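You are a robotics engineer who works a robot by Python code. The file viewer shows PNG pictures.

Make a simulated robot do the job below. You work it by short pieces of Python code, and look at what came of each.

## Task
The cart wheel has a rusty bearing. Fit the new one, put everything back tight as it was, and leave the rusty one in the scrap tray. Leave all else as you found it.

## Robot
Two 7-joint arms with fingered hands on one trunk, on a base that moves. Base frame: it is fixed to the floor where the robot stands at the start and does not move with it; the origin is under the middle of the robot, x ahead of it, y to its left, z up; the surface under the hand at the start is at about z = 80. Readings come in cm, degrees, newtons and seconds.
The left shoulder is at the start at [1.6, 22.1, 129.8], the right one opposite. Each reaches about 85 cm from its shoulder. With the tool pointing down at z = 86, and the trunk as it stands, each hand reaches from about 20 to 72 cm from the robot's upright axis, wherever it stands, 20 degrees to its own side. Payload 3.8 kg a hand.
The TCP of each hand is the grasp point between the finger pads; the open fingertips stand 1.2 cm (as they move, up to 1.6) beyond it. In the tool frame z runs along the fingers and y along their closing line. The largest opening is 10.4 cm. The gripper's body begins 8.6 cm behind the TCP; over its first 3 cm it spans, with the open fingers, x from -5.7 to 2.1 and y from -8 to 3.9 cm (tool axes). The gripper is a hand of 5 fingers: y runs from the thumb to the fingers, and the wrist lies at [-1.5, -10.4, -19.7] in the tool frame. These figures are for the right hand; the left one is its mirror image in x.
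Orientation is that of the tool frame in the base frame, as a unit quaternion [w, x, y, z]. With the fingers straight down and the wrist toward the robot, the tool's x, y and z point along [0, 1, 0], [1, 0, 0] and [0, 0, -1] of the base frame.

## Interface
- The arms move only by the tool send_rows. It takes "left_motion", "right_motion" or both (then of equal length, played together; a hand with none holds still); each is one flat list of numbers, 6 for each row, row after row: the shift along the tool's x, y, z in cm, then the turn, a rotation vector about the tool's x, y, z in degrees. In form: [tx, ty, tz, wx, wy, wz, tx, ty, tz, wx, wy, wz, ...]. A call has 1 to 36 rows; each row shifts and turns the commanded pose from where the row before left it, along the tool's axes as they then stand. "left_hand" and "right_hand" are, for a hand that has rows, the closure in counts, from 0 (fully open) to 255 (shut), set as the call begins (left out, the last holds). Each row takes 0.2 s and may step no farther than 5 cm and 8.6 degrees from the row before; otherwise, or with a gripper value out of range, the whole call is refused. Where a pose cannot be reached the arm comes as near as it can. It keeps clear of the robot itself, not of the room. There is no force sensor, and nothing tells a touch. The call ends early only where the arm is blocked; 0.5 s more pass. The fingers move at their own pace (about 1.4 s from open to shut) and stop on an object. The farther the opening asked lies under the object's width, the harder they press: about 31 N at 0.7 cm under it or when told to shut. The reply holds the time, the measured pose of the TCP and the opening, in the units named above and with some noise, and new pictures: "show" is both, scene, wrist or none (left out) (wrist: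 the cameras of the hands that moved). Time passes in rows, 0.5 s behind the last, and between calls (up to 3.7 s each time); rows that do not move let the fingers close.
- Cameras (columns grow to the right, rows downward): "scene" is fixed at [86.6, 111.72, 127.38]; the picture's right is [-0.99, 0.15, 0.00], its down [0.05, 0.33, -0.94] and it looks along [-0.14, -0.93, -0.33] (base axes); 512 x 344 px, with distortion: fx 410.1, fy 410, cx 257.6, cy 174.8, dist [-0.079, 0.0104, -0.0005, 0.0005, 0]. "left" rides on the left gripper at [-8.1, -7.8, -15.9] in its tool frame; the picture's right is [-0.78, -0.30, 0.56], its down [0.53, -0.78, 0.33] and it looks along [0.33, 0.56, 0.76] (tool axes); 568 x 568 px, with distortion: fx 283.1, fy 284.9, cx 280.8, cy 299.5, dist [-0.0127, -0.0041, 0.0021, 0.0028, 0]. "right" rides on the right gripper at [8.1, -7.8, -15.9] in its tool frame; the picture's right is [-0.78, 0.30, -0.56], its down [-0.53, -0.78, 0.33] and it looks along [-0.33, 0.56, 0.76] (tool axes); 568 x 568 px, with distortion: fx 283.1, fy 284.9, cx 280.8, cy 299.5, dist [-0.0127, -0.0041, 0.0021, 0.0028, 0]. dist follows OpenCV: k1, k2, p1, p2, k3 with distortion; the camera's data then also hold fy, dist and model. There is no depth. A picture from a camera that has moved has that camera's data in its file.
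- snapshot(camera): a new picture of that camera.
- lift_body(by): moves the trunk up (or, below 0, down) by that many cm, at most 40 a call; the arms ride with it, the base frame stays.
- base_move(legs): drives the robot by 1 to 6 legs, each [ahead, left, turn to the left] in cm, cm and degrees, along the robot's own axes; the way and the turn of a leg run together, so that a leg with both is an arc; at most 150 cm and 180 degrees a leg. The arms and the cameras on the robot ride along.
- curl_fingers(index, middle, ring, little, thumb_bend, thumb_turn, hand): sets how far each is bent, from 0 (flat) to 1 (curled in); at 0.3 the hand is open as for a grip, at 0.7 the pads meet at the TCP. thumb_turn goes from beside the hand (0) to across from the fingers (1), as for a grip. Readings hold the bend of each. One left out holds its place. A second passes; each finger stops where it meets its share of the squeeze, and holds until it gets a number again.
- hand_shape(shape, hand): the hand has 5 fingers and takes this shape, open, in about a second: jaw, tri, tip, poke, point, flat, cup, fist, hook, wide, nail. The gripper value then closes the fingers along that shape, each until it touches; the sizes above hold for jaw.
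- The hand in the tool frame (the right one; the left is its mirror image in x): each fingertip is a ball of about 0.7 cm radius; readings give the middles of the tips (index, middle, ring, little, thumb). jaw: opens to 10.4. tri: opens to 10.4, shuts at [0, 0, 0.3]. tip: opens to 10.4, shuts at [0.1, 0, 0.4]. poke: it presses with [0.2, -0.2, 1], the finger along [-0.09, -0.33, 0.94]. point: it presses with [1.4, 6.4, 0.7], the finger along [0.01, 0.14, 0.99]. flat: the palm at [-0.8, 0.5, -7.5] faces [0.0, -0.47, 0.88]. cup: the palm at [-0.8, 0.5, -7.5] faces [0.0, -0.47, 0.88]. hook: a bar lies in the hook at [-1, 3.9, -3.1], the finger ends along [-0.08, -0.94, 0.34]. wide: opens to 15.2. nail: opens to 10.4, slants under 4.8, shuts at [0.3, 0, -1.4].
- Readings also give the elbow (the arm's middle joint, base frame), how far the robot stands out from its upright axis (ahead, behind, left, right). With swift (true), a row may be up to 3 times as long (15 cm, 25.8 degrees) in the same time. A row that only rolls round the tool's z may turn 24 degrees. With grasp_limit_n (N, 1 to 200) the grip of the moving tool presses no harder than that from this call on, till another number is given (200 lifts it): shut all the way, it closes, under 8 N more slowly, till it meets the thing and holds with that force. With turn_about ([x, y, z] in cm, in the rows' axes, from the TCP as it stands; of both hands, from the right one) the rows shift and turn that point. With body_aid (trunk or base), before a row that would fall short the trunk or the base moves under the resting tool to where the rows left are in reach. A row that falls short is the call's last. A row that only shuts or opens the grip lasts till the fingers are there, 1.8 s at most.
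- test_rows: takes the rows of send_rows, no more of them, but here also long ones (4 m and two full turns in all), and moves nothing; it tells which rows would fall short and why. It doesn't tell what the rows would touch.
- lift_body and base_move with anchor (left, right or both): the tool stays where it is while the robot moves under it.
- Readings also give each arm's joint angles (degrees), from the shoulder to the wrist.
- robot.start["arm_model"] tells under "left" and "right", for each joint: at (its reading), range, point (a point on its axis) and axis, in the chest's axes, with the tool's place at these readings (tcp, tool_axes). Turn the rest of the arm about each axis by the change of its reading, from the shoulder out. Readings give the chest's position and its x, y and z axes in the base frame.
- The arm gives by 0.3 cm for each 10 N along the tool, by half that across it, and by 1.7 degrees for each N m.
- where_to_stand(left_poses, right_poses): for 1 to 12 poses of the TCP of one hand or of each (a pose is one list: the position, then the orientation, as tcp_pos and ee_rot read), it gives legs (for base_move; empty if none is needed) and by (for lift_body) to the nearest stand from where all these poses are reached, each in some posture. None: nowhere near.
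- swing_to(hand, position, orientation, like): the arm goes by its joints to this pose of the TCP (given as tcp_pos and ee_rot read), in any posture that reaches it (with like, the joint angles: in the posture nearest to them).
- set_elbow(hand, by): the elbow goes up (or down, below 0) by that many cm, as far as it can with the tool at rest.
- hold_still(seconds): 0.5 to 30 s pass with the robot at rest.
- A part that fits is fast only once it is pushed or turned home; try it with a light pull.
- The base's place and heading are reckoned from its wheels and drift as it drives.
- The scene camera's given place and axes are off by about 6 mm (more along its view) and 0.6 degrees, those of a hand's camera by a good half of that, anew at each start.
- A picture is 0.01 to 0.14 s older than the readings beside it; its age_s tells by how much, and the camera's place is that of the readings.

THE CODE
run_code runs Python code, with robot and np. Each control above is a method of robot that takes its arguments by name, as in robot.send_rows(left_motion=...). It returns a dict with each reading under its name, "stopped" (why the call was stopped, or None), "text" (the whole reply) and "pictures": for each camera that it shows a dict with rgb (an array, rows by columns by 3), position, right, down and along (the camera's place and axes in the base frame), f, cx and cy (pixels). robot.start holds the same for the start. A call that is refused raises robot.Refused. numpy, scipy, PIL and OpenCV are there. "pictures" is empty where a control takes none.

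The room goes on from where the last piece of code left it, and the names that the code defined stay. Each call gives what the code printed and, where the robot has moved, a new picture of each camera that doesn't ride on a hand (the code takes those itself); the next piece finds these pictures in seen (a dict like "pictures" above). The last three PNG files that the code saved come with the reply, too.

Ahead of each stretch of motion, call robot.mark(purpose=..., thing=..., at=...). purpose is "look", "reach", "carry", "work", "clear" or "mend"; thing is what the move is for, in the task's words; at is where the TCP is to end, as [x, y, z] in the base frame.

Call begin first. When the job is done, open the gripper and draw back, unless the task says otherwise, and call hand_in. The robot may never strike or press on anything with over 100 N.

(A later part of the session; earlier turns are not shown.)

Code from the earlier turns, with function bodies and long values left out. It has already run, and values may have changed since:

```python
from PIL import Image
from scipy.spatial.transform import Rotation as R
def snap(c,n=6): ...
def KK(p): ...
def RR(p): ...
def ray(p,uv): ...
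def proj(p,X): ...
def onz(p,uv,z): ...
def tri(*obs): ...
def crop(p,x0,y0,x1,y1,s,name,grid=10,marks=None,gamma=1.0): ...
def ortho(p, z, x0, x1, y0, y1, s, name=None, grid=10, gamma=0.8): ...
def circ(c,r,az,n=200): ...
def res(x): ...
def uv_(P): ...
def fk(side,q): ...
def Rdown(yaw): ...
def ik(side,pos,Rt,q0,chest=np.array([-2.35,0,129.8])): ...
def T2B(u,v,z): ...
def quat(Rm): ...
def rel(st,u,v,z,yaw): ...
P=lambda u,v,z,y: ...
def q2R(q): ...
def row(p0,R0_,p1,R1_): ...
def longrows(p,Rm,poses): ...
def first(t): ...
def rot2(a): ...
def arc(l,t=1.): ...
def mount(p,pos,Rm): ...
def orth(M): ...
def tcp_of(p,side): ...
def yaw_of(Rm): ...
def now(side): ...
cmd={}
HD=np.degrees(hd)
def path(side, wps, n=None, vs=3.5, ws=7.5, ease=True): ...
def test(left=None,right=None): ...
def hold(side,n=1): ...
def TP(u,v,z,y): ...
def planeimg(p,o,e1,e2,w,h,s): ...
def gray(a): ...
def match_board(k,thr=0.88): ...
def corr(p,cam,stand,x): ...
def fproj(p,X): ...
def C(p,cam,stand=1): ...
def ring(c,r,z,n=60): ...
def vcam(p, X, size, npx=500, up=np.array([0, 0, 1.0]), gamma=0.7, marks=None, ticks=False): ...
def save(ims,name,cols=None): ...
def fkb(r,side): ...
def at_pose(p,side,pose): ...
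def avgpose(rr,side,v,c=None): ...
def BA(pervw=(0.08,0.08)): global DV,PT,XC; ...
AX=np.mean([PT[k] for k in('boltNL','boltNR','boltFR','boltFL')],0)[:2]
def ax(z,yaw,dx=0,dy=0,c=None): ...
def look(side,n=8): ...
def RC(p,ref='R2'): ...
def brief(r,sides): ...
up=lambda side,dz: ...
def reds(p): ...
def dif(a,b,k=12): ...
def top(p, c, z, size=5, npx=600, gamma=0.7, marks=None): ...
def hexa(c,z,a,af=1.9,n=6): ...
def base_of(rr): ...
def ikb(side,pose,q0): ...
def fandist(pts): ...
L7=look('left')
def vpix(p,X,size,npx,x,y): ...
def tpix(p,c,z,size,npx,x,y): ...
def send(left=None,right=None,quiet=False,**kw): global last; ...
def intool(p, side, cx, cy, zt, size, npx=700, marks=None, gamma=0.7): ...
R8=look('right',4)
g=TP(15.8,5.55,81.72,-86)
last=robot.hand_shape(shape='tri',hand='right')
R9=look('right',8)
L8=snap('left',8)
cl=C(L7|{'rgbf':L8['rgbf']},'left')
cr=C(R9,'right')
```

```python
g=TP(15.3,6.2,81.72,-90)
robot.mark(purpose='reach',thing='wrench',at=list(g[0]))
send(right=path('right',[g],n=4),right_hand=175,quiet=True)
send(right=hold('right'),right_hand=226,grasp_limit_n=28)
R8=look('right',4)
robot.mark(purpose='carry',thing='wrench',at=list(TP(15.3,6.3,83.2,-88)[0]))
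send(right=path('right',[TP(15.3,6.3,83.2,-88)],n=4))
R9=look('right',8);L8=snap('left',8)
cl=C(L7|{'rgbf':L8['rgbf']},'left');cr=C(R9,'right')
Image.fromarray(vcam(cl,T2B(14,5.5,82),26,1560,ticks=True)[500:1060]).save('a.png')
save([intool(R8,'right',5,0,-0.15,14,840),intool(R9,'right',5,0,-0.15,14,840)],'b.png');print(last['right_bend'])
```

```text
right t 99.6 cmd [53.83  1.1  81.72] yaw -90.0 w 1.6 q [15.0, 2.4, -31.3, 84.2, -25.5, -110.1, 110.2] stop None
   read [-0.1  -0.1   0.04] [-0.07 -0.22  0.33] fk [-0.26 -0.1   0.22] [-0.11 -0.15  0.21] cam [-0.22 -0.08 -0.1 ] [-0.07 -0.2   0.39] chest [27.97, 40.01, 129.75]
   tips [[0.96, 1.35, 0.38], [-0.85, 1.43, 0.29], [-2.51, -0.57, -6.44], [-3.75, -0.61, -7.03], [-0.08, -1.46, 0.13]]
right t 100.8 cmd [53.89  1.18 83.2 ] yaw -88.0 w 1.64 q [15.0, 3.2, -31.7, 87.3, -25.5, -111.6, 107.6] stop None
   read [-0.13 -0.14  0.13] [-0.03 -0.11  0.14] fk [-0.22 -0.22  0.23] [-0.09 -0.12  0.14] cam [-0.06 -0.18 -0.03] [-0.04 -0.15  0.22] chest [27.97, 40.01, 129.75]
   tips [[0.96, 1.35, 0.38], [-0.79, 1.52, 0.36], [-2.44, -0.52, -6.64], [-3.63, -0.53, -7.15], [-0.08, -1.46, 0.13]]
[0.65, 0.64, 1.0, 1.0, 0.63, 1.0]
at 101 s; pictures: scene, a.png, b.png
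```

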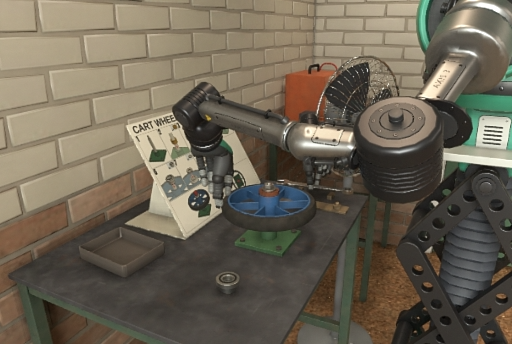

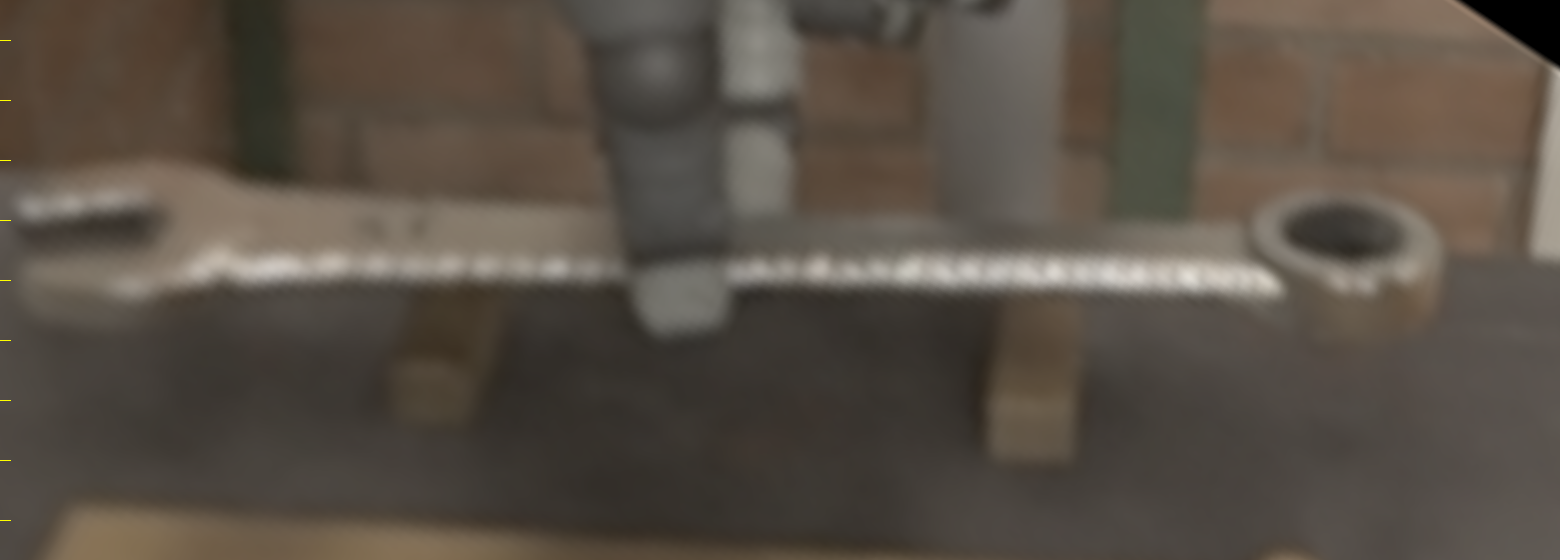

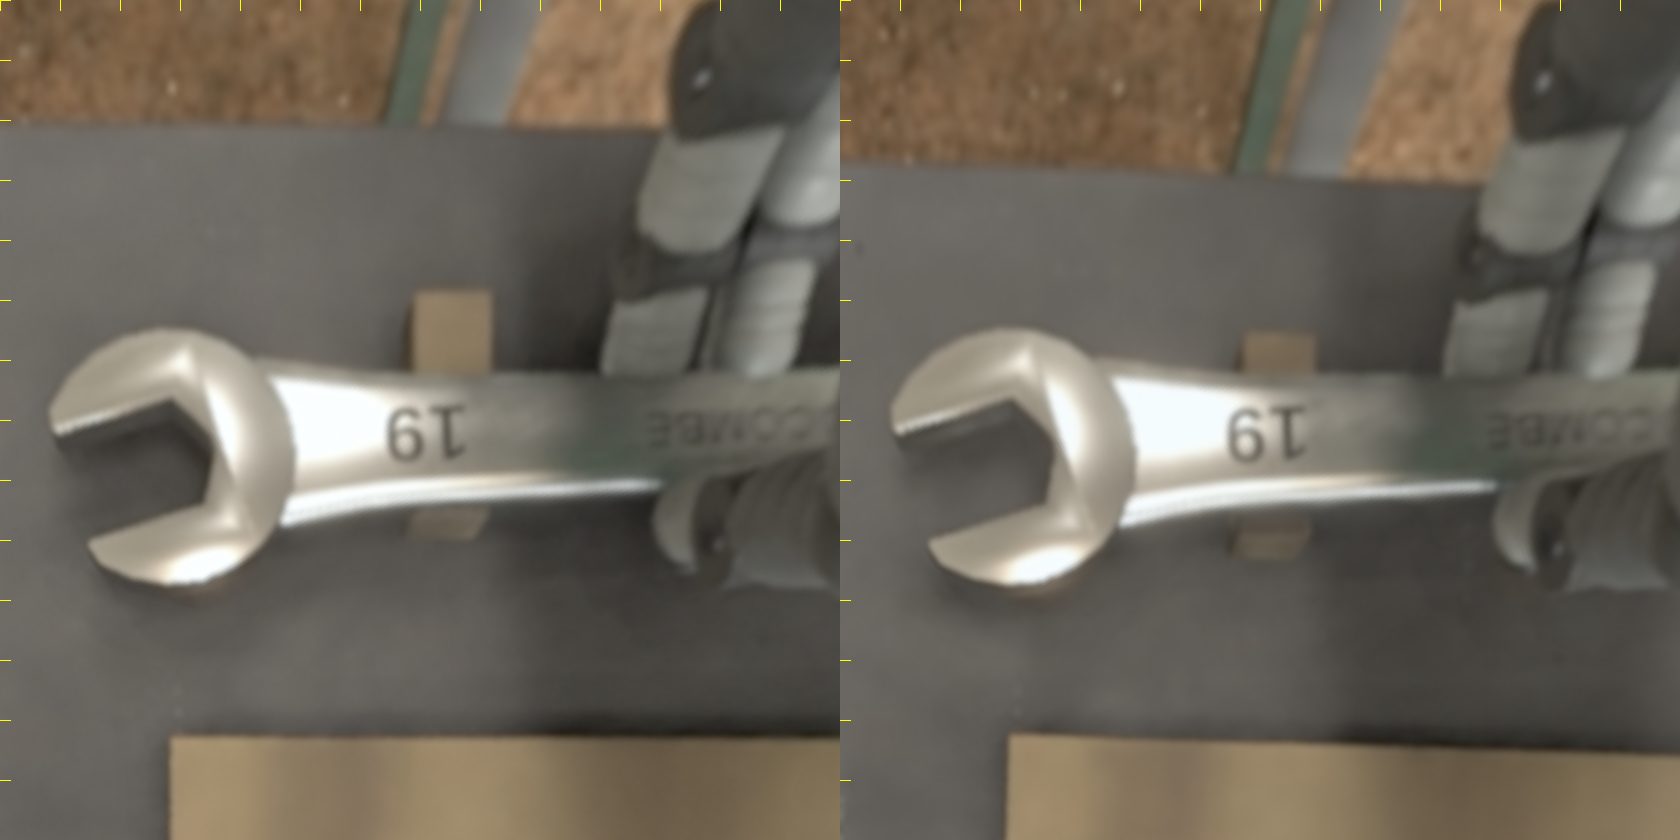

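```python
JAW=np.array([9.45,-0.72,0.1]);JA=17.9
OFF={'right':np.array([-0.2,-0.15,0.07]),'left':np.array([-0.15,0.05,0.1])}
def wpose(jd,back=0,z=93.6,side=0):
    # jd: direction of the jaw (bench angle); the jaw's seat is 'back' short of the axle
    Rm=Rdown(jd-90-JA+HD);a=np.radians(jd+HD);d=np.array([np.cos(a),np.sin(a),0]);n=np.array([-d[1],d[0],0])
    return (np.r_[AX,z]-back*d+side*n-Rm@JAW-OFF['right'],Rm)
pR=path('right',[TP(15,7.5,88.5,-78),TP(10.5,17,95.5,-55),wpose(64,4.5,95),wpose(64,3.2,93.75)],vs=2.8,ws=6)
t=test(None,pR);print(len(pR),t)
print(test(None,[pR[5],pR[10],pR[-1]]+[wpose(a) for a in range(64,200,15)]))
if t.startswith('every'):
    robot.mark(purpose='carry',thing='wrench',at=list(wpose(64)[0]))
    send(right=pR)
    R10=look('right',8);L8=snap('left',8);cl=C(L7|{'rgbf':L8['rgbf']},'left');cr=C(R10,'right')
    save([intool(R10,'right',10,-1,-0.15,9,800),vcam(cl,np.r_[AX,93.5],9,800,ticks=True)],'a.png')
    save([top(cr,AX,93.95,9,800),top(cl,AX,93.95,9,800)],'b.png');print(reds(R10))
```

```text
13 every row is in reach
every row is in reach
right t 106.0 cmd [60.06 22.66 93.78] yaw -43.9 w 1.63 q [85.1, -0.1, -112.1, 103.3, 59.2, -101.9, 148.9] stop None
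   read [-0.36 -0.03 -0.03] [0.09 0.24 0.26] fk [-0.52 -0.06  0.19] [0.11 0.19 0.15] cam [-0.42 -0.04 -0.08] [0.1  0.24 0.28] chest [27.99, 40.03, 129.74]
   tips [[0.92, 1.34, 0.21], [-0.93, 1.37, 0.31], [-2.44, -0.52, -6.64], [-3.63, -0.53, -7.15], [-0.08, -1.46, 0.13]]
[(array([94. , 20.5]), np.int32(10)), (array([281.7,  35.6]), np.int32(115)), (array([252.4,  61.9]), np.int32(226)), (array([69.4, 68.9]), np.int32(197)), (array([486.7, 132. ]), np.int32(2595)), (array([560.2, 135.6]), np.int32(8)), (array([530.2, 135. ]), np.int32(4)), (array([493. , 147.8]), np.int32(27)), (array([246.1, 148. ]), np.int32(20)), (array([523.6, 153.9]), np.int32(68)), (array([489.7, 170.1]), np.int32(518)), (array([456.8, 196.4]), np.int32(5)), (array([109.9, 531.5]), np.int32(232))]
at 106 s; pictures: scene, a.png, b.png
```

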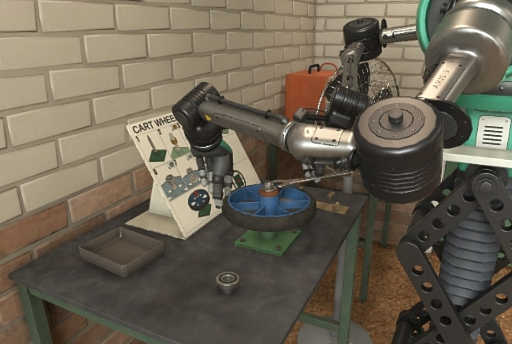

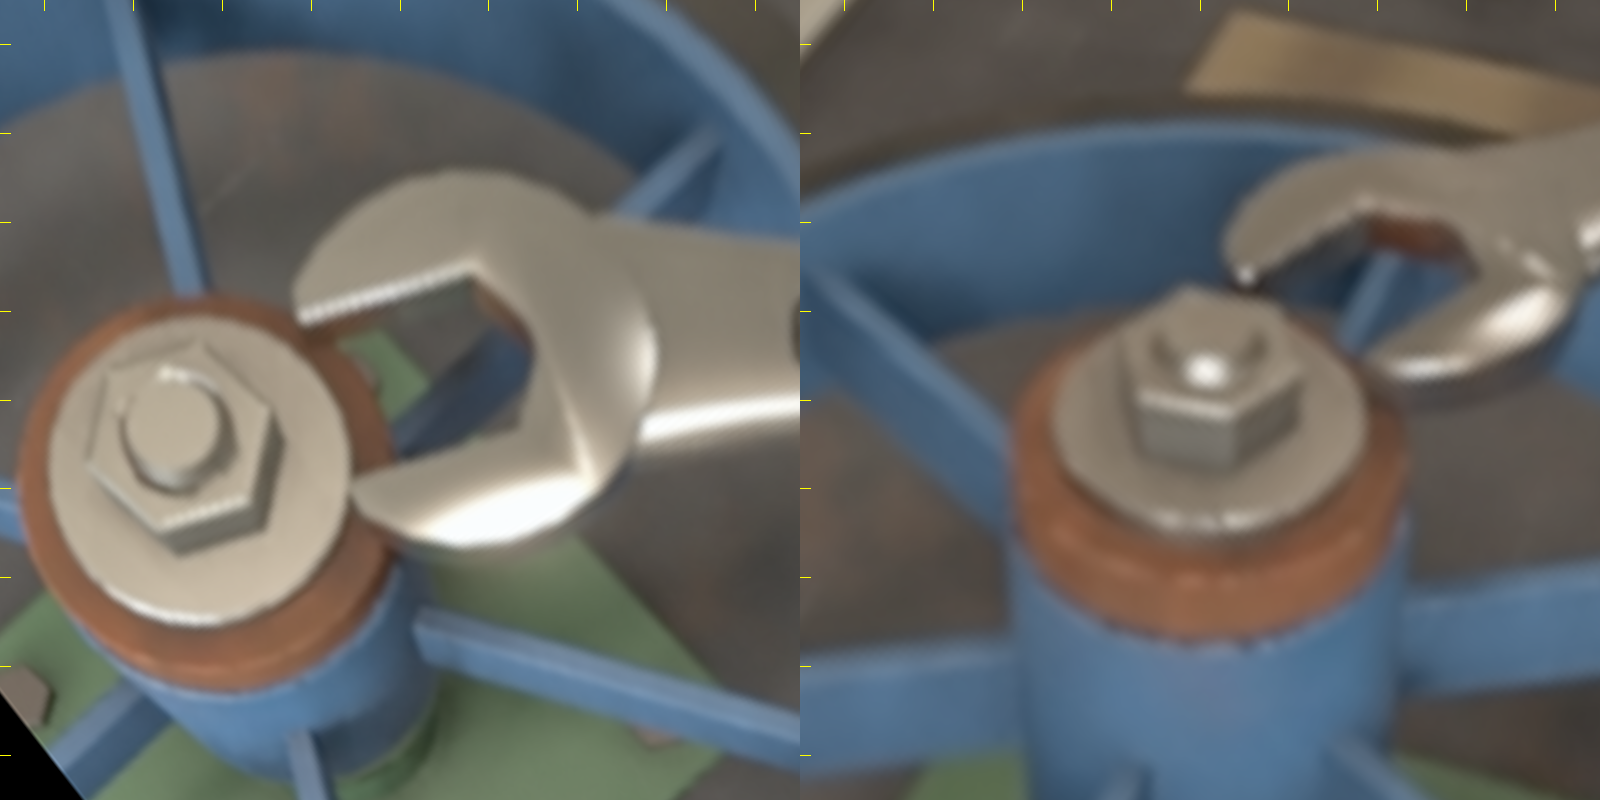

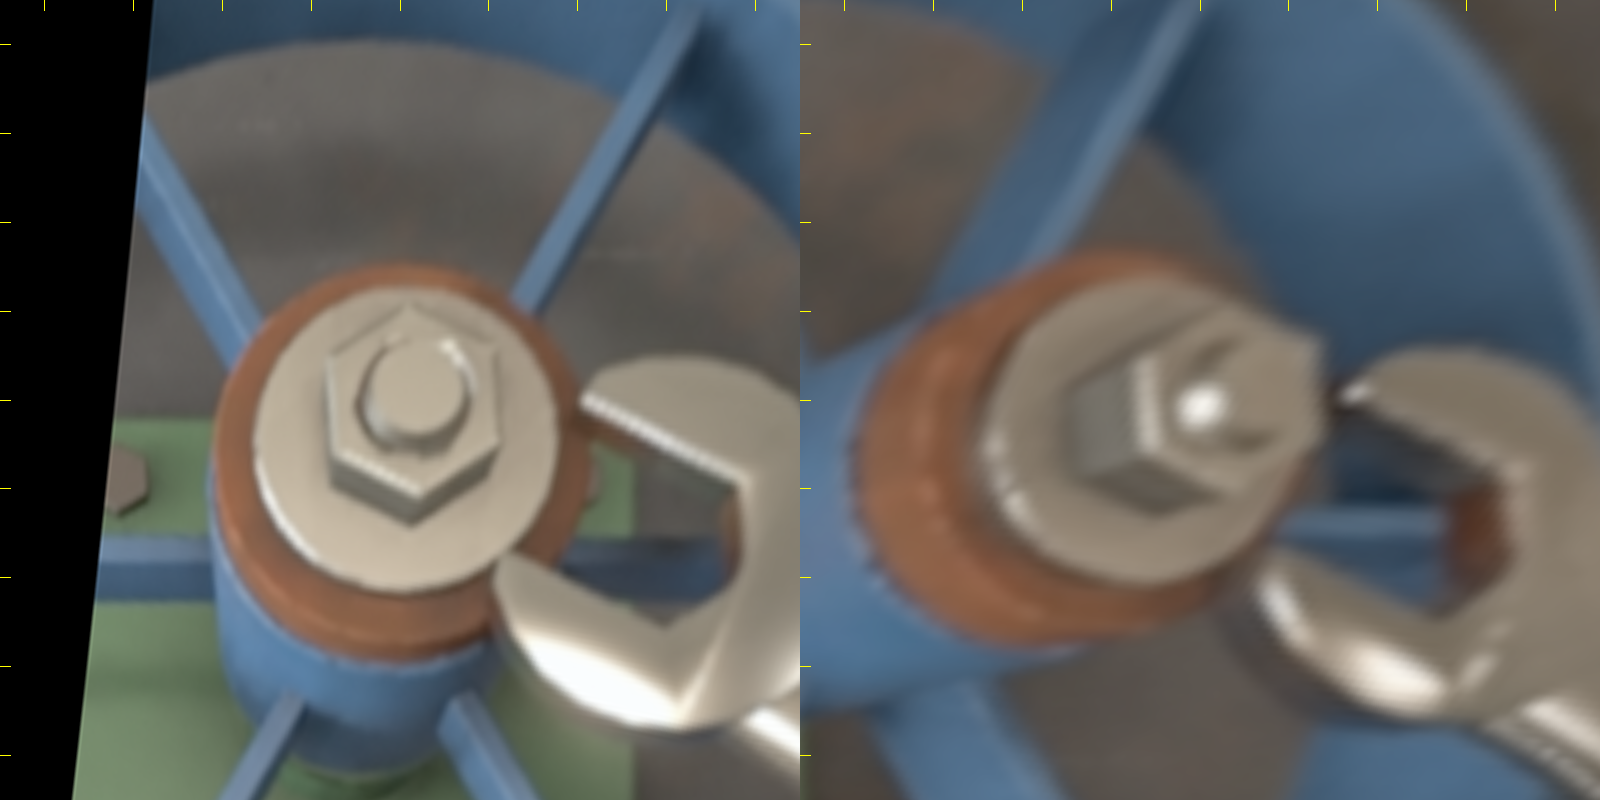

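```python
def tt(a,b,size=9,npx=800,z=93.95,c=None):
    c=AX if c is None else c
    X,e=tri((cr,tpix(cr,c,z,size,npx,*a)),(cl,tpix(cl,c,z,size,npx,b[0]-npx,b[1])));return uv_(X)[0].round(2),e
for n,a,b in [('nut v0',(408,305),(1228,302)),('nut v1',(418,495),(1238,490)),('nut v2',(335,455),(1152,447)),('nut v3',(493,346),(1315,343)),('washer',(406,438),(1142,428)),
              ('jaw c1',(745,480),(1512,470)),('jaw c2',(665,627),(1440,619)),('tip1',(586,402),(1348,396)),('tip2',(505,552),(1270,545))]: print(n,tt(a,b))
crop(R10,0,0,568,568,2,'a.png',grid=50,gamma=0.8);crop(R10,70,495,150,568,10,'b.png',gamma=0.8)
print(uv_(np.array(last['right_elbow'])),fandist(np.array([last['right_elbow']]*6)))
for z in(0,25,30):print(uv_(onz(cr,(109.9,531.5),z)))
```

```text
nut v0 (array([16.63, 37.39, 94.16]), [array([-0. , -0.5]), array([ 0.3, -0. ])])
nut v1 (array([14.53, 37.28, 94.16]), [array([-0.1, -0.7]), array([ 0.4, -0. ])])
nut v2 (array([15.  , 38.2 , 94.12]), [array([-0.1, -1. ]), array([ 0.6, -0. ])])
nut v3 (array([16.16, 36.45, 94.19]), [array([-0. , -0.5]), array([ 0.3, -0. ])])
washer (array([15.61, 37.31, 93.15]), [array([-0. , -0.4]), array([ 0.3, -0. ])])
jaw c1 (array([14.97, 33.43, 93.51]), [array([-0. , -0.6]), array([ 0.4, -0. ])])
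jaw c2 (array([13.23, 34.39, 93.62]), [array([-0.1, -0.6]), array([ 0.4, -0.1])])
tip1 (array([15.87, 35.26, 93.48]), [array([-0. , -0.2]), array([ 0.1, -0. ])])
tip2 (array([14.12, 36.21, 93.51]), [array([-0. , -0.4]), array([ 0.3, -0. ])])
[[  4.06107124   2.56448832 125.55      ]] (np.float64(18.0), np.float64(18.0))
[[-24.3274846   36.81399022   0.        ]]
[[-16.99071373  37.3170171   25.        ]]
[[-15.52335956  37.41762247  30.        ]]
at 106 s; pictures: a.png, b.png
```

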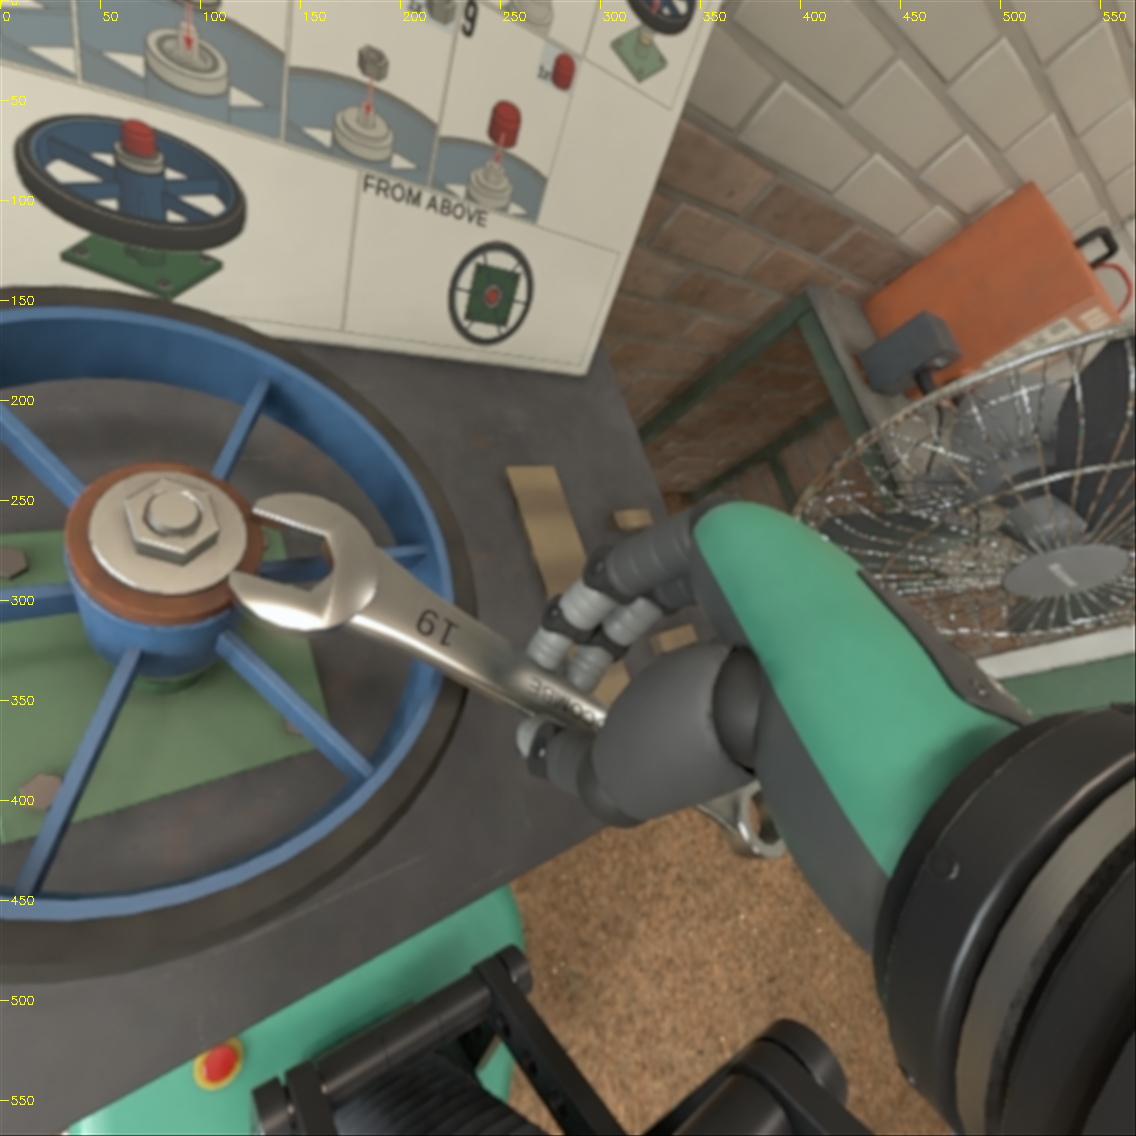

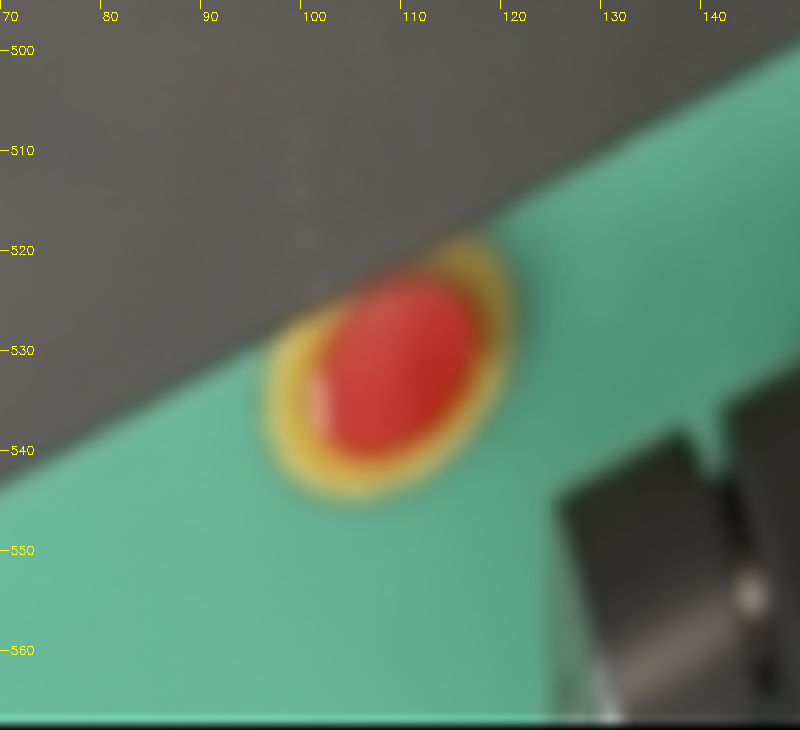

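```python
cW=T2B(10,30,0);S8=snap('scene',8);cs=DV['S']|{'rgbf':S8['rgbf']}
save([top(cr,cW,93.9,20,900),top(cl,cW,93.9,20,900)],'a.png')
pr_,Rr_=cr['position'],None
pp,RRm=avgpose(last,'right',R10|{k:robot.snapshot(camera='right')['pictures']['right'][k] for k in('position','right','down','along')},cmd['right'])
M=np.array([[x,-0.15-0.02*x,0.1] for x in np.arange(-11,10,1.)])@RRm.T+pp
save([vcam(cs,pp,26,1300,marks=M,ticks=True)[450:850],vcam(cl,pp,26,1300,marks=M,ticks=True)[450:850]],'b.png',1)
```

```text
at 106 s; pictures: a.png, b.png
```

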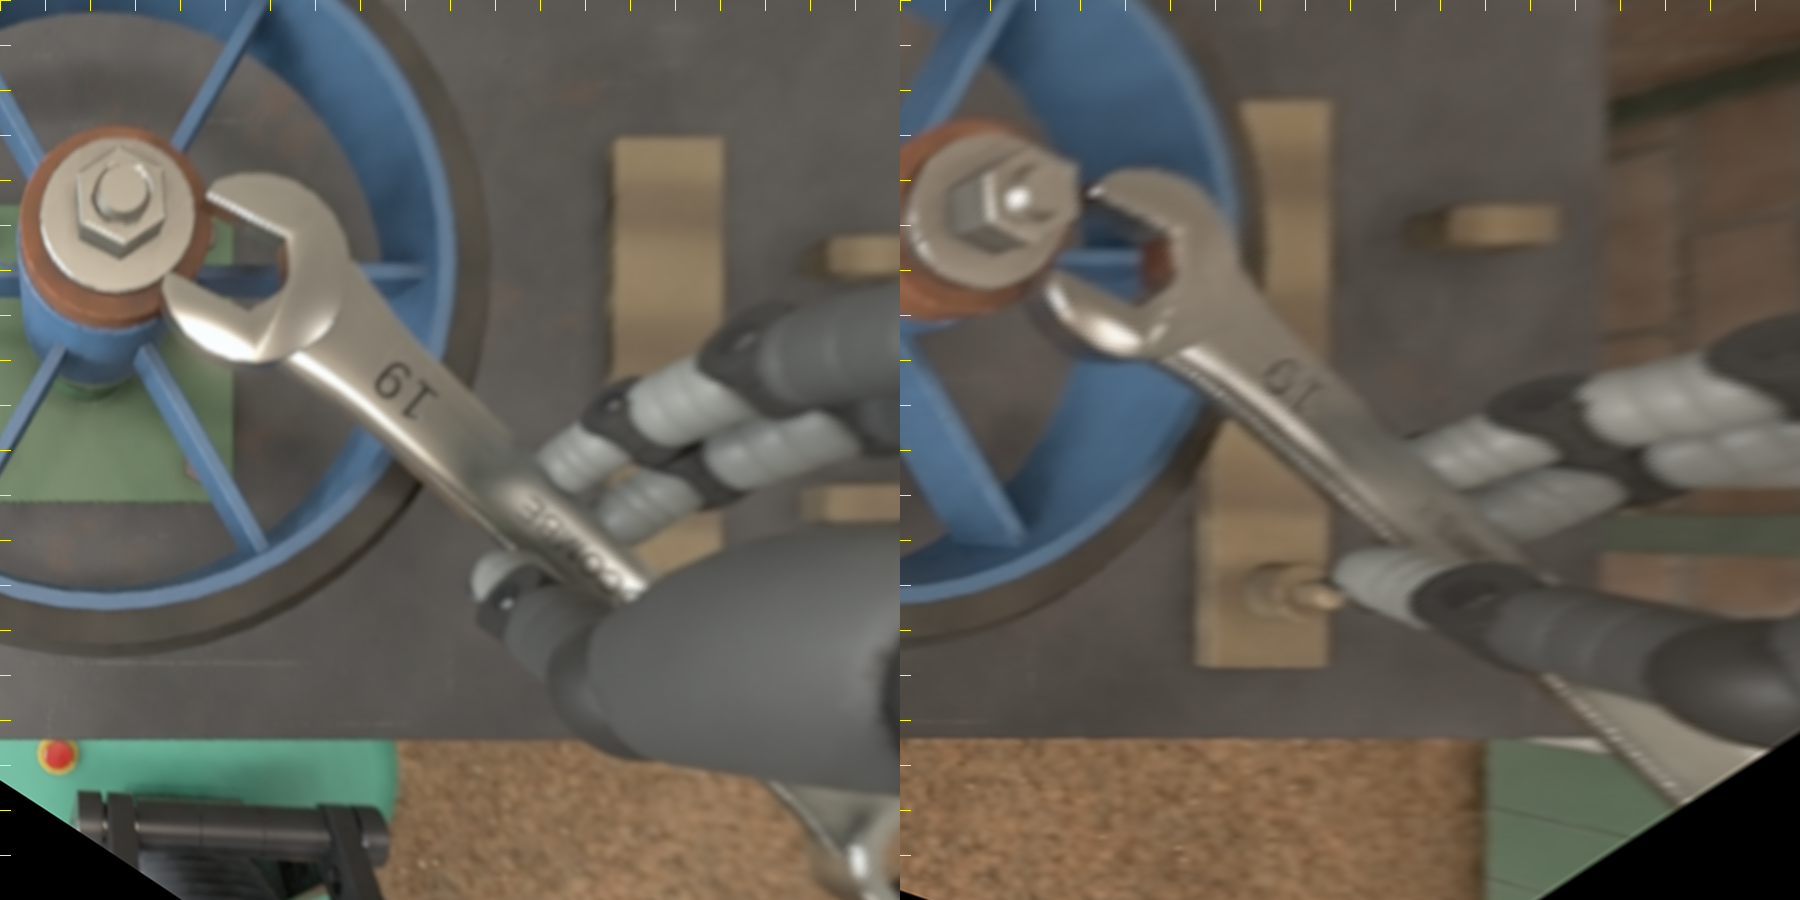

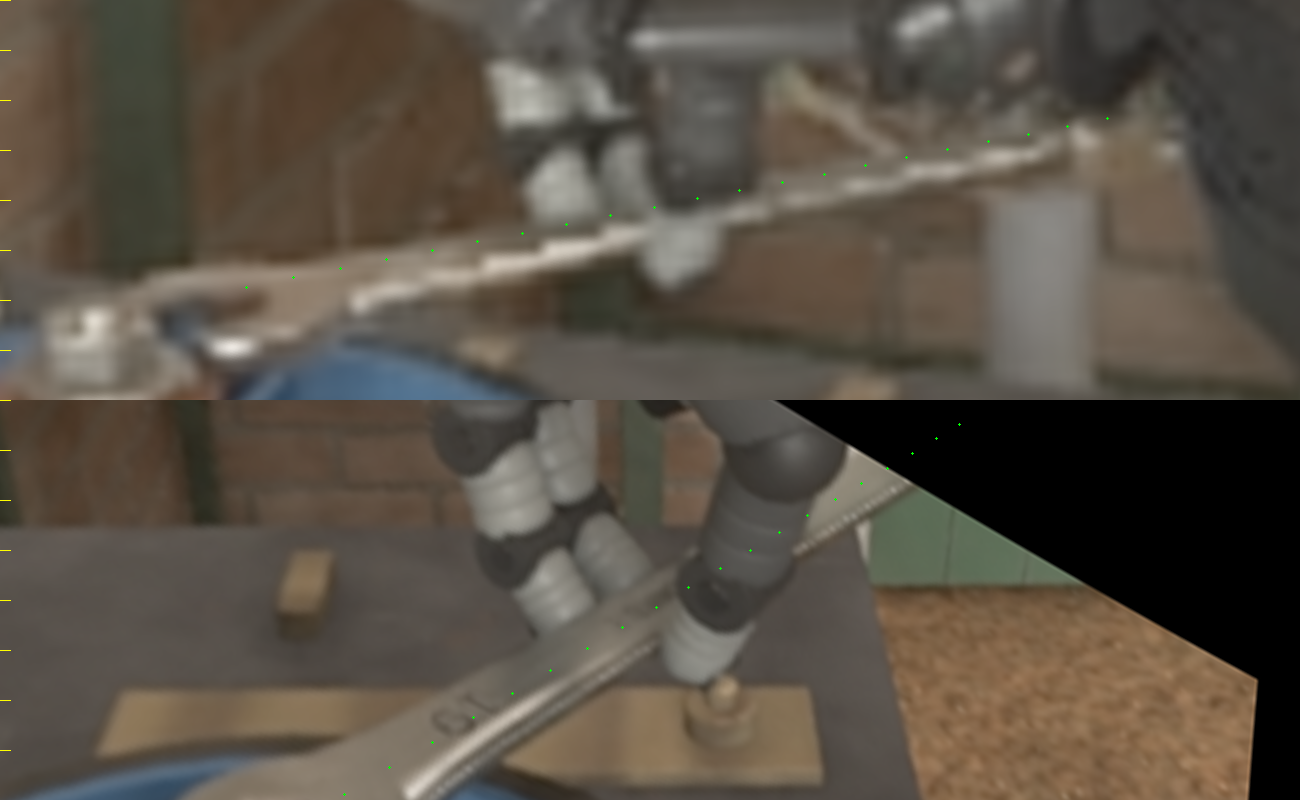

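```python
def jdir(jd): a=np.radians(jd+HD);return np.array([np.cos(a),np.sin(a),0]),np.array([-np.sin(a),np.cos(a),0])
def shift(side,dv): return (cmd[side][0]+dv,cmd[side][1])
d,n=jdir(64)
robot.mark(purpose='work',thing='nut',at=list(cmd['right'][0]+3.17*d+0.18*n+[0,0,0.45]))
send(right=[shift('right',0.3*d+0.12*n+[0,0,0.35]),shift('right',0.9*d+0.18*n+[0,0,0.45])])
def both(nn=6):
    global cl,cr,Rn,Ln
    Rn=look('right',nn);Ln=snap('left',nn);cl=C(L7|{'rgbf':Ln['rgbf']},'left');cr=C(Rn,'right')
both();save([top(cr,AX,94.05,7,840),top(cl,AX,94.05,7,840)],'b.png')
```

```text
right t 107.0 cmd [60.75 23.26 94.23] yaw -43.9 w 1.63 q [84.9, -1.4, -111.4, 101.8, 59.9, -102.7, 148.3] stop None
   read [-0.9  -0.3  -0.04] [-0.16  0.44 -0.09] fk [-0.77 -0.2  -0.2 ] [-0.09  0.56 -0.04] cam [-0.86 -0.16 -0.11] [-0.04  0.51  0.02] chest [28.01, 39.96, 129.48]
   tips [[0.83, 1.49, 0.45], [-0.93, 1.37, 0.31], [-2.44, -0.52, -6.64], [-3.63, -0.53, -7.15], [-0.18, -1.41, 0.21]]
at 107 s; pictures: scene, b.png
```

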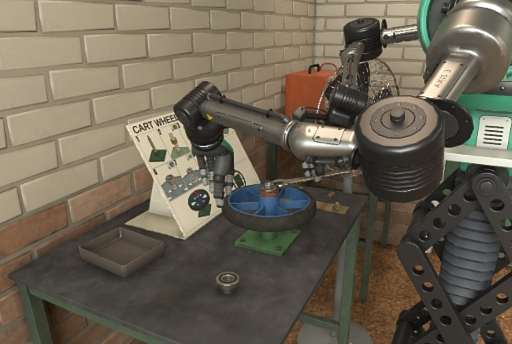

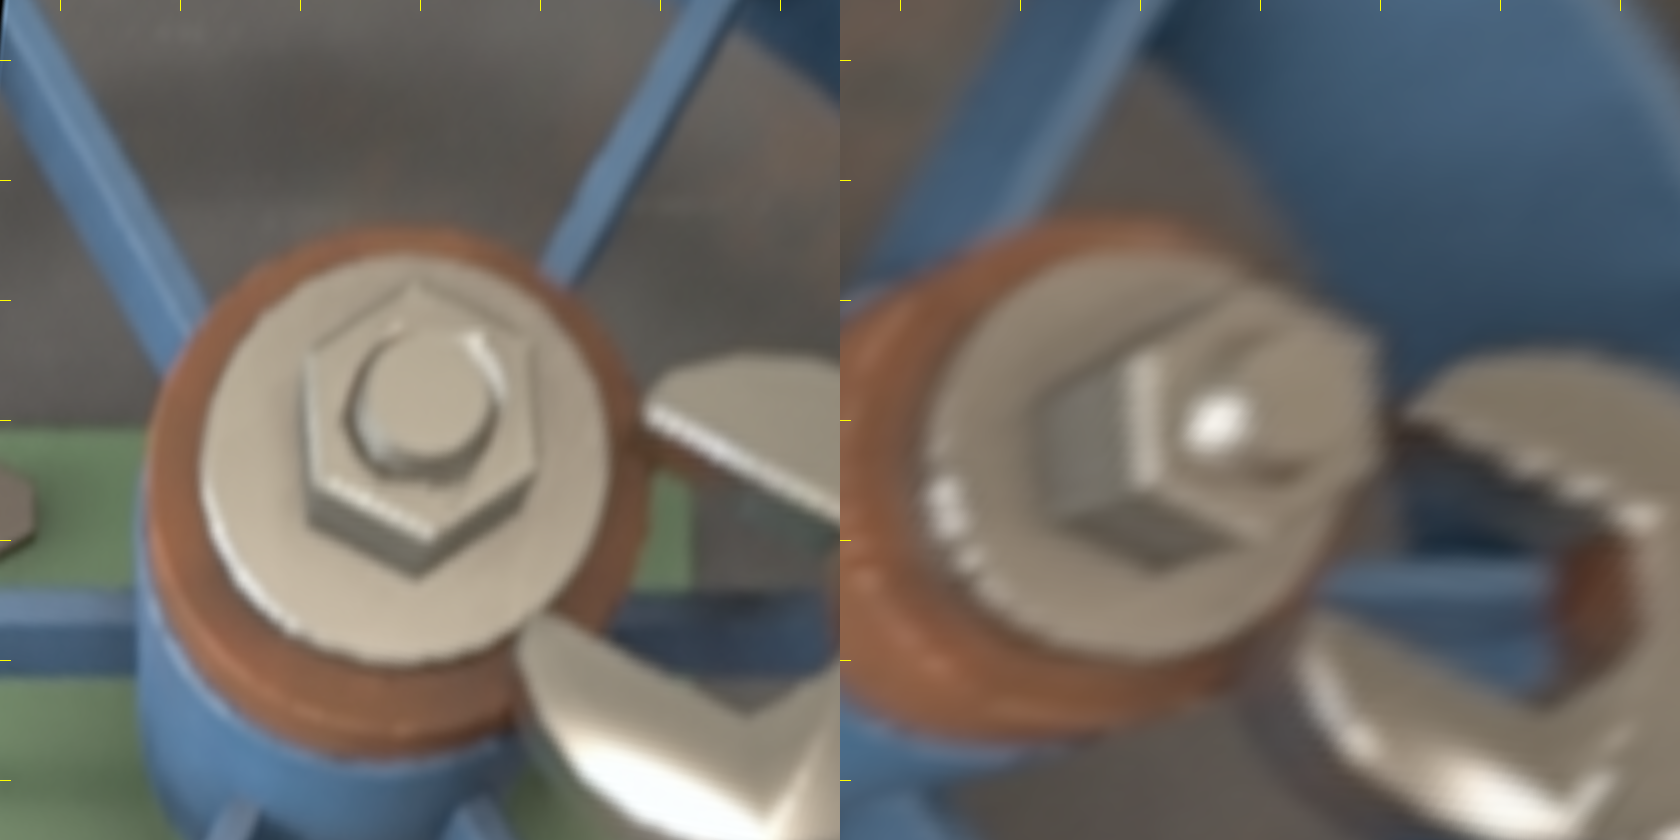

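```python
Ra_=Rn
robot.mark(purpose='mend',thing='wrench',at=list(cmd['right'][0]-1.2*d))
send(right=[shift('right',-0.7*d),shift('right',-1.2*d+[0,0,0.1])])
both();save([top(cr,AX,94.05,9,800),top(cl,AX,94.05,9,800)],'b.png')
save([intool(p,'right',6,-0.5,-0.15,12,600) for p in(R10,Ra_,Rn)],'a.png')
```

```text
right t 107.9 cmd [59.71 22.67 94.33] yaw -43.9 w 1.59 q [85.2, 0.3, -111.5, 104.2, 59.3, -102.7, 149.0] stop None
   read [-0.2   0.03 -0.03] [0.1  0.13 0.13] fk [-0.32 -0.   -0.03] [0.08 0.17 0.17] cam [-0.27 -0.02 -0.2 ] [0.13 0.   0.24] chest [28.05, 40.05, 129.61]
   tips [[0.91, 1.49, 0.38], [-0.93, 1.37, 0.31], [-2.44, -0.52, -6.64], [-3.63, -0.53, -7.15], [0.13, -1.43, 0.2]]
at 108 s; pictures: scene, b.png, a.png
```

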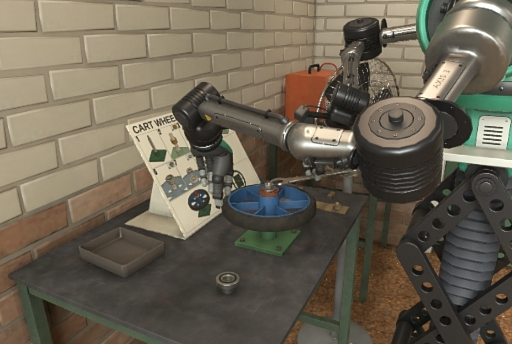

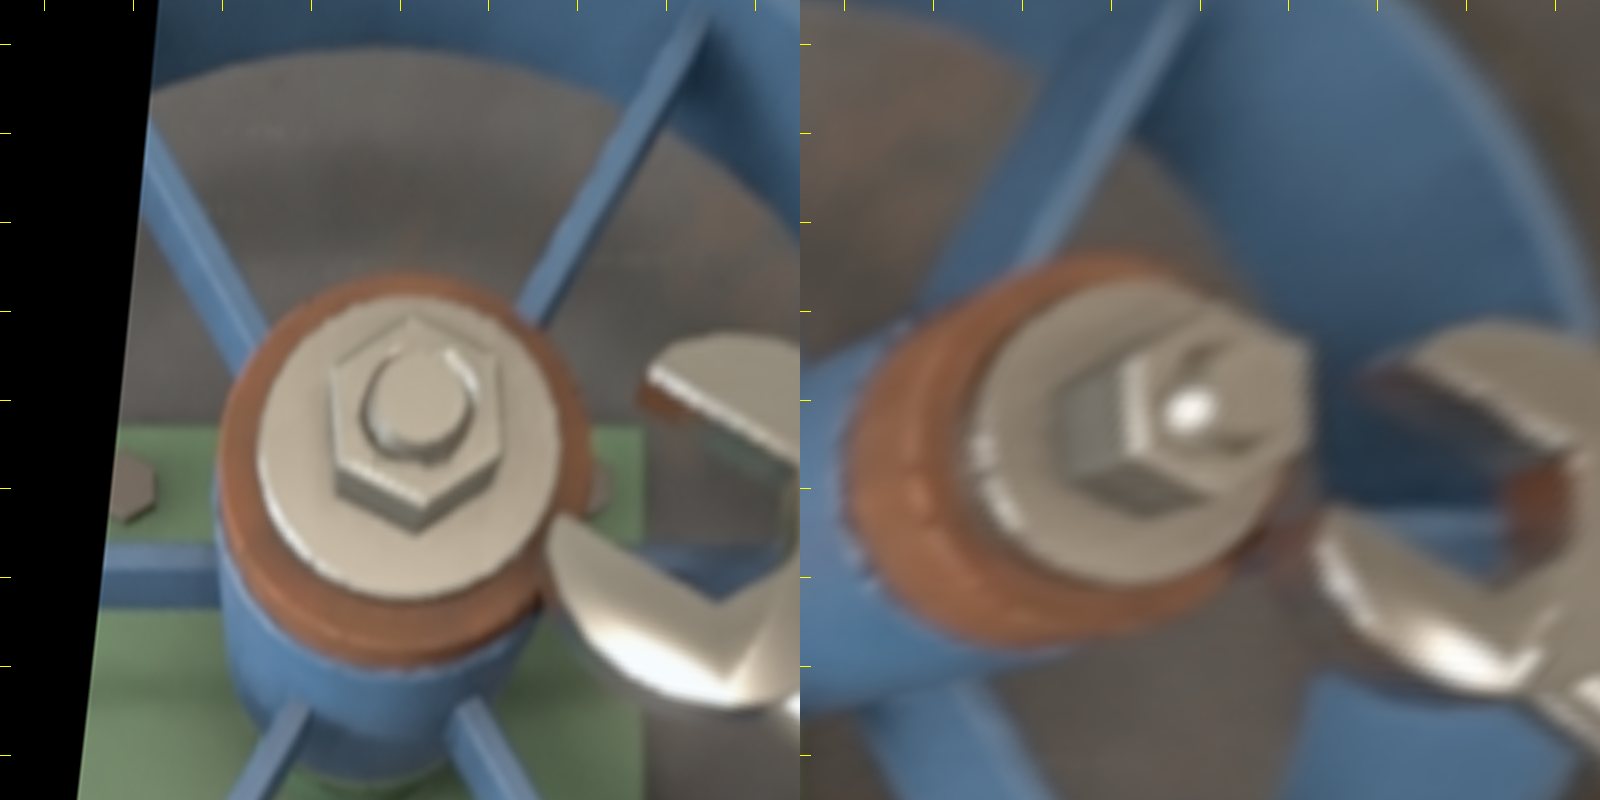

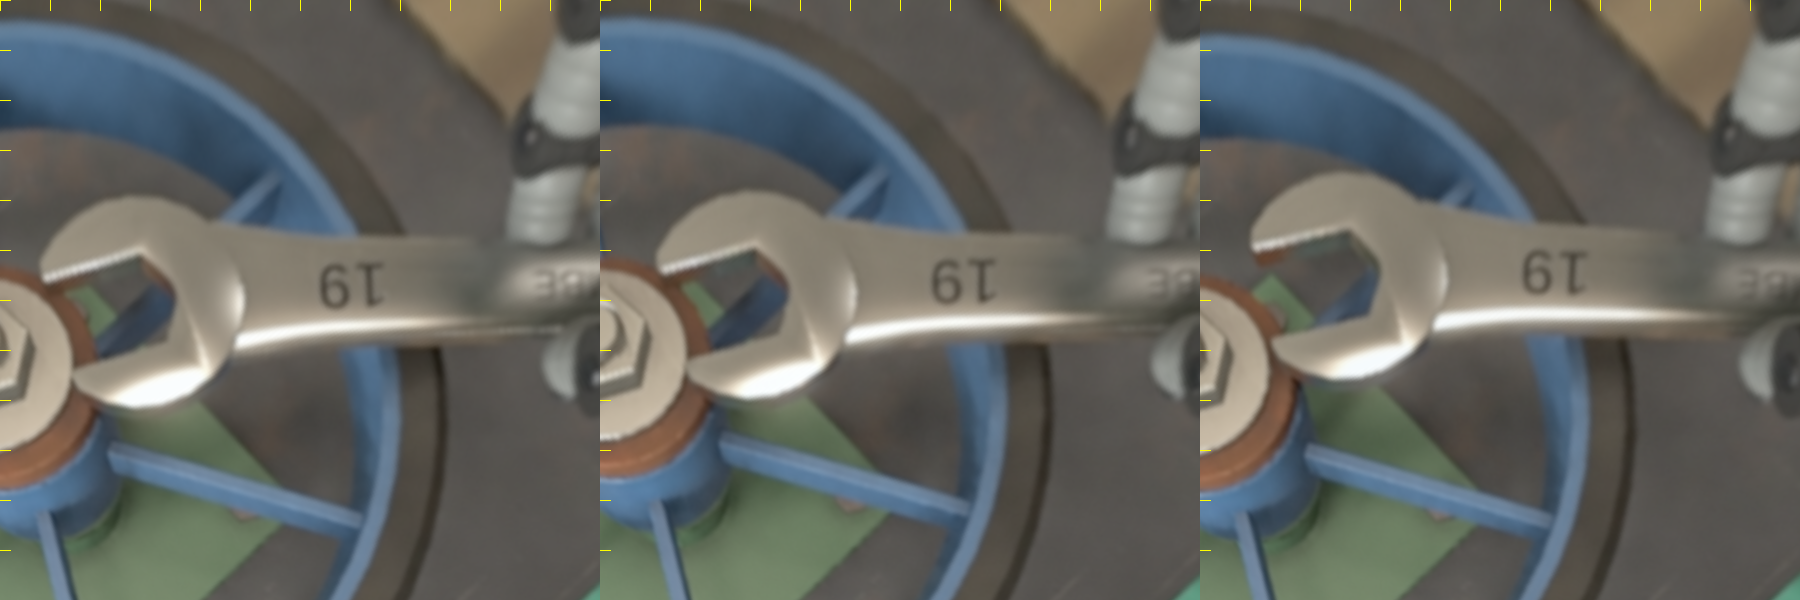

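```python
cj=T2B(15,35,0)
save([top(cr,cj,94.0,7,875),top(cl,cj,94.0,7,875)],'b.png')
```

```text
at 108 s; pictures: b.png
```

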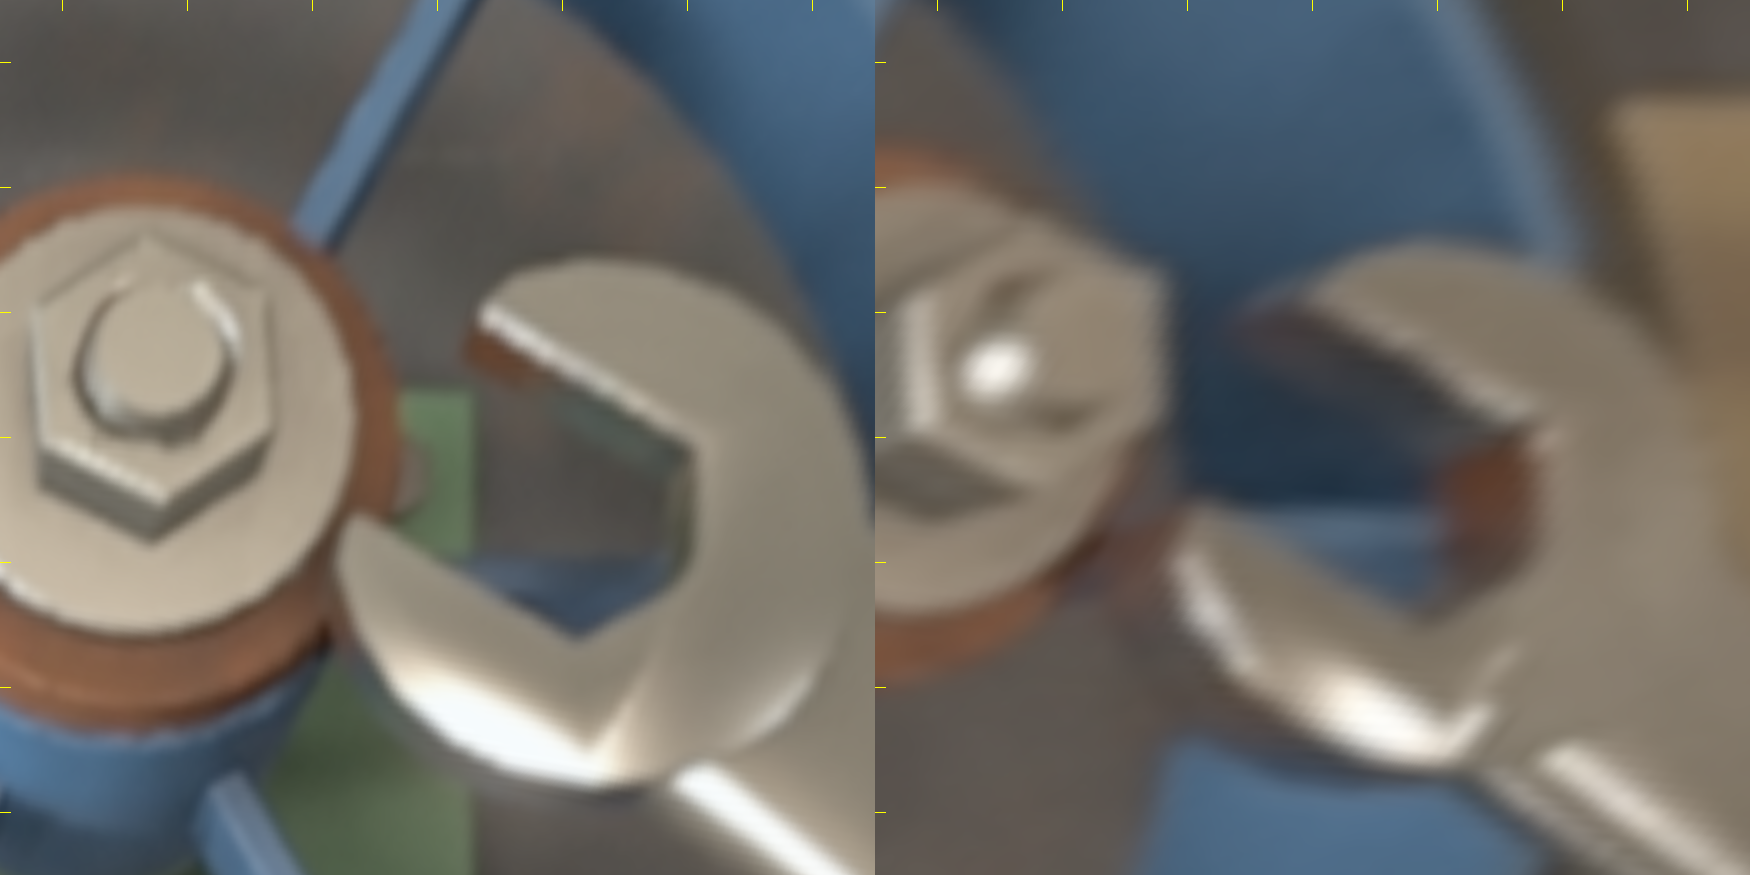

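```python
def t3(a,b,c,z=94.0,size=7,npx=875): return tri((cr,tpix(cr,c,z,size,npx,*a)),(cl,tpix(cl,c,z,size,npx,b[0]-npx,b[1])))[0]
def onR(a,zz,c,z=94.0,size=7,npx=875): return onz(cr,tpix(cr,c,z,size,npx,*a),zz)
Q={n:t3(a,b,cj) for n,a,b in [('v1',(160,503),(1045,487)),('v2',(42,440),(925,428)),('v3',(264,293),(1162,275)),('c1',(697,445),(1542,425)),('c2',(578,640),(1420,622)),('t1',(482,315),(1308,298)),('t2',(355,514),(1195,505))]}
for k in Q: print(k,uv_(Q[k]).round(2))
zn=np.mean([Q[k][2] for k in('v1','v2','v3')]);zj=np.mean([Q[k][2] for k in('c1','c2','t1','t2')]);print(zn,zj)
nc=onR((153,369),zn,cj);cm=(onR((697,445),zj,cj)+onR((578,640),zj,cj))/2;seat=cm+0.55*jdir(60.5)[0]
print(uv_(nc),uv_(seat),(nc-seat)@d,(nc-seat)@n)
def about(pose,c,ang,dv=(0,0,0)):
    Z=R.from_euler('z',ang,degrees=True).as_matrix();c=np.array([c[0],c[1],0]);return (Z@(pose[0]-c)+c+np.array(dv),Z@pose[1])
d,n=jdir(63.5);dv=nc-2.45*d-seat;dv[2]=zn+0.12-zj
tgt=about(cmd['right'],seat-OFF['right'],3,dv);print(dv)
robot.mark(purpose='work',thing='nut',at=list(tgt[0]+2.45*d))
send(right=[about(cmd['right'],seat-OFF['right'],1.5,[0,0,dv[2]+0.1]),about(cmd['right'],seat-OFF['right'],2.5,dv*[0.5,0.5,1]+[0,0,0.1]),tgt])
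both();cj=T2B(15.2,36,0);save([top(cr,cj,94.0,7,875),top(cl,cj,94.0,7,875)],'b.png')
```

```text
v1 [[14.52 37.22 94.04]]
v2 [[15.02 38.16 94.04]]
v3 [[16.17 36.4  94.13]]
c1 [[15.14 32.8  93.69]]
c2 [[13.55 33.77 93.68]]
t1 [[16.26 34.51 93.54]]
t2 [[14.54 35.59 93.69]]
94.07000000000001 93.65
[[15.51453775 37.28301225 94.07      ]] [[14.56851511 33.76089488 93.65      ]] 3.5803671564568873 0.693715118820332
[0.62765349 1.18125059 0.54      ]
right t 109.1 cmd [60.44 23.37 94.87] yaw -40.9 w 1.61 q [85.9, -0.6, -110.9, 103.8, 58.8, -102.1, 146.2] stop None
   read [-0.34 -0.13 -0.12] [0.1  0.13 0.26] fk [-0.26 -0.01  0.06] [0.08 0.19 0.21] cam [-0.11 -0.17 -0.07] [0.12 0.22 0.18] chest [28.07, 40.06, 129.61]
   tips [[0.91, 1.49, 0.38], [-0.93, 1.37, 0.31], [-2.44, -0.52, -6.64], [-3.63, -0.53, -7.15], [0.14, -1.38, 0.19]]
at 109 s; pictures: scene, b.png
```

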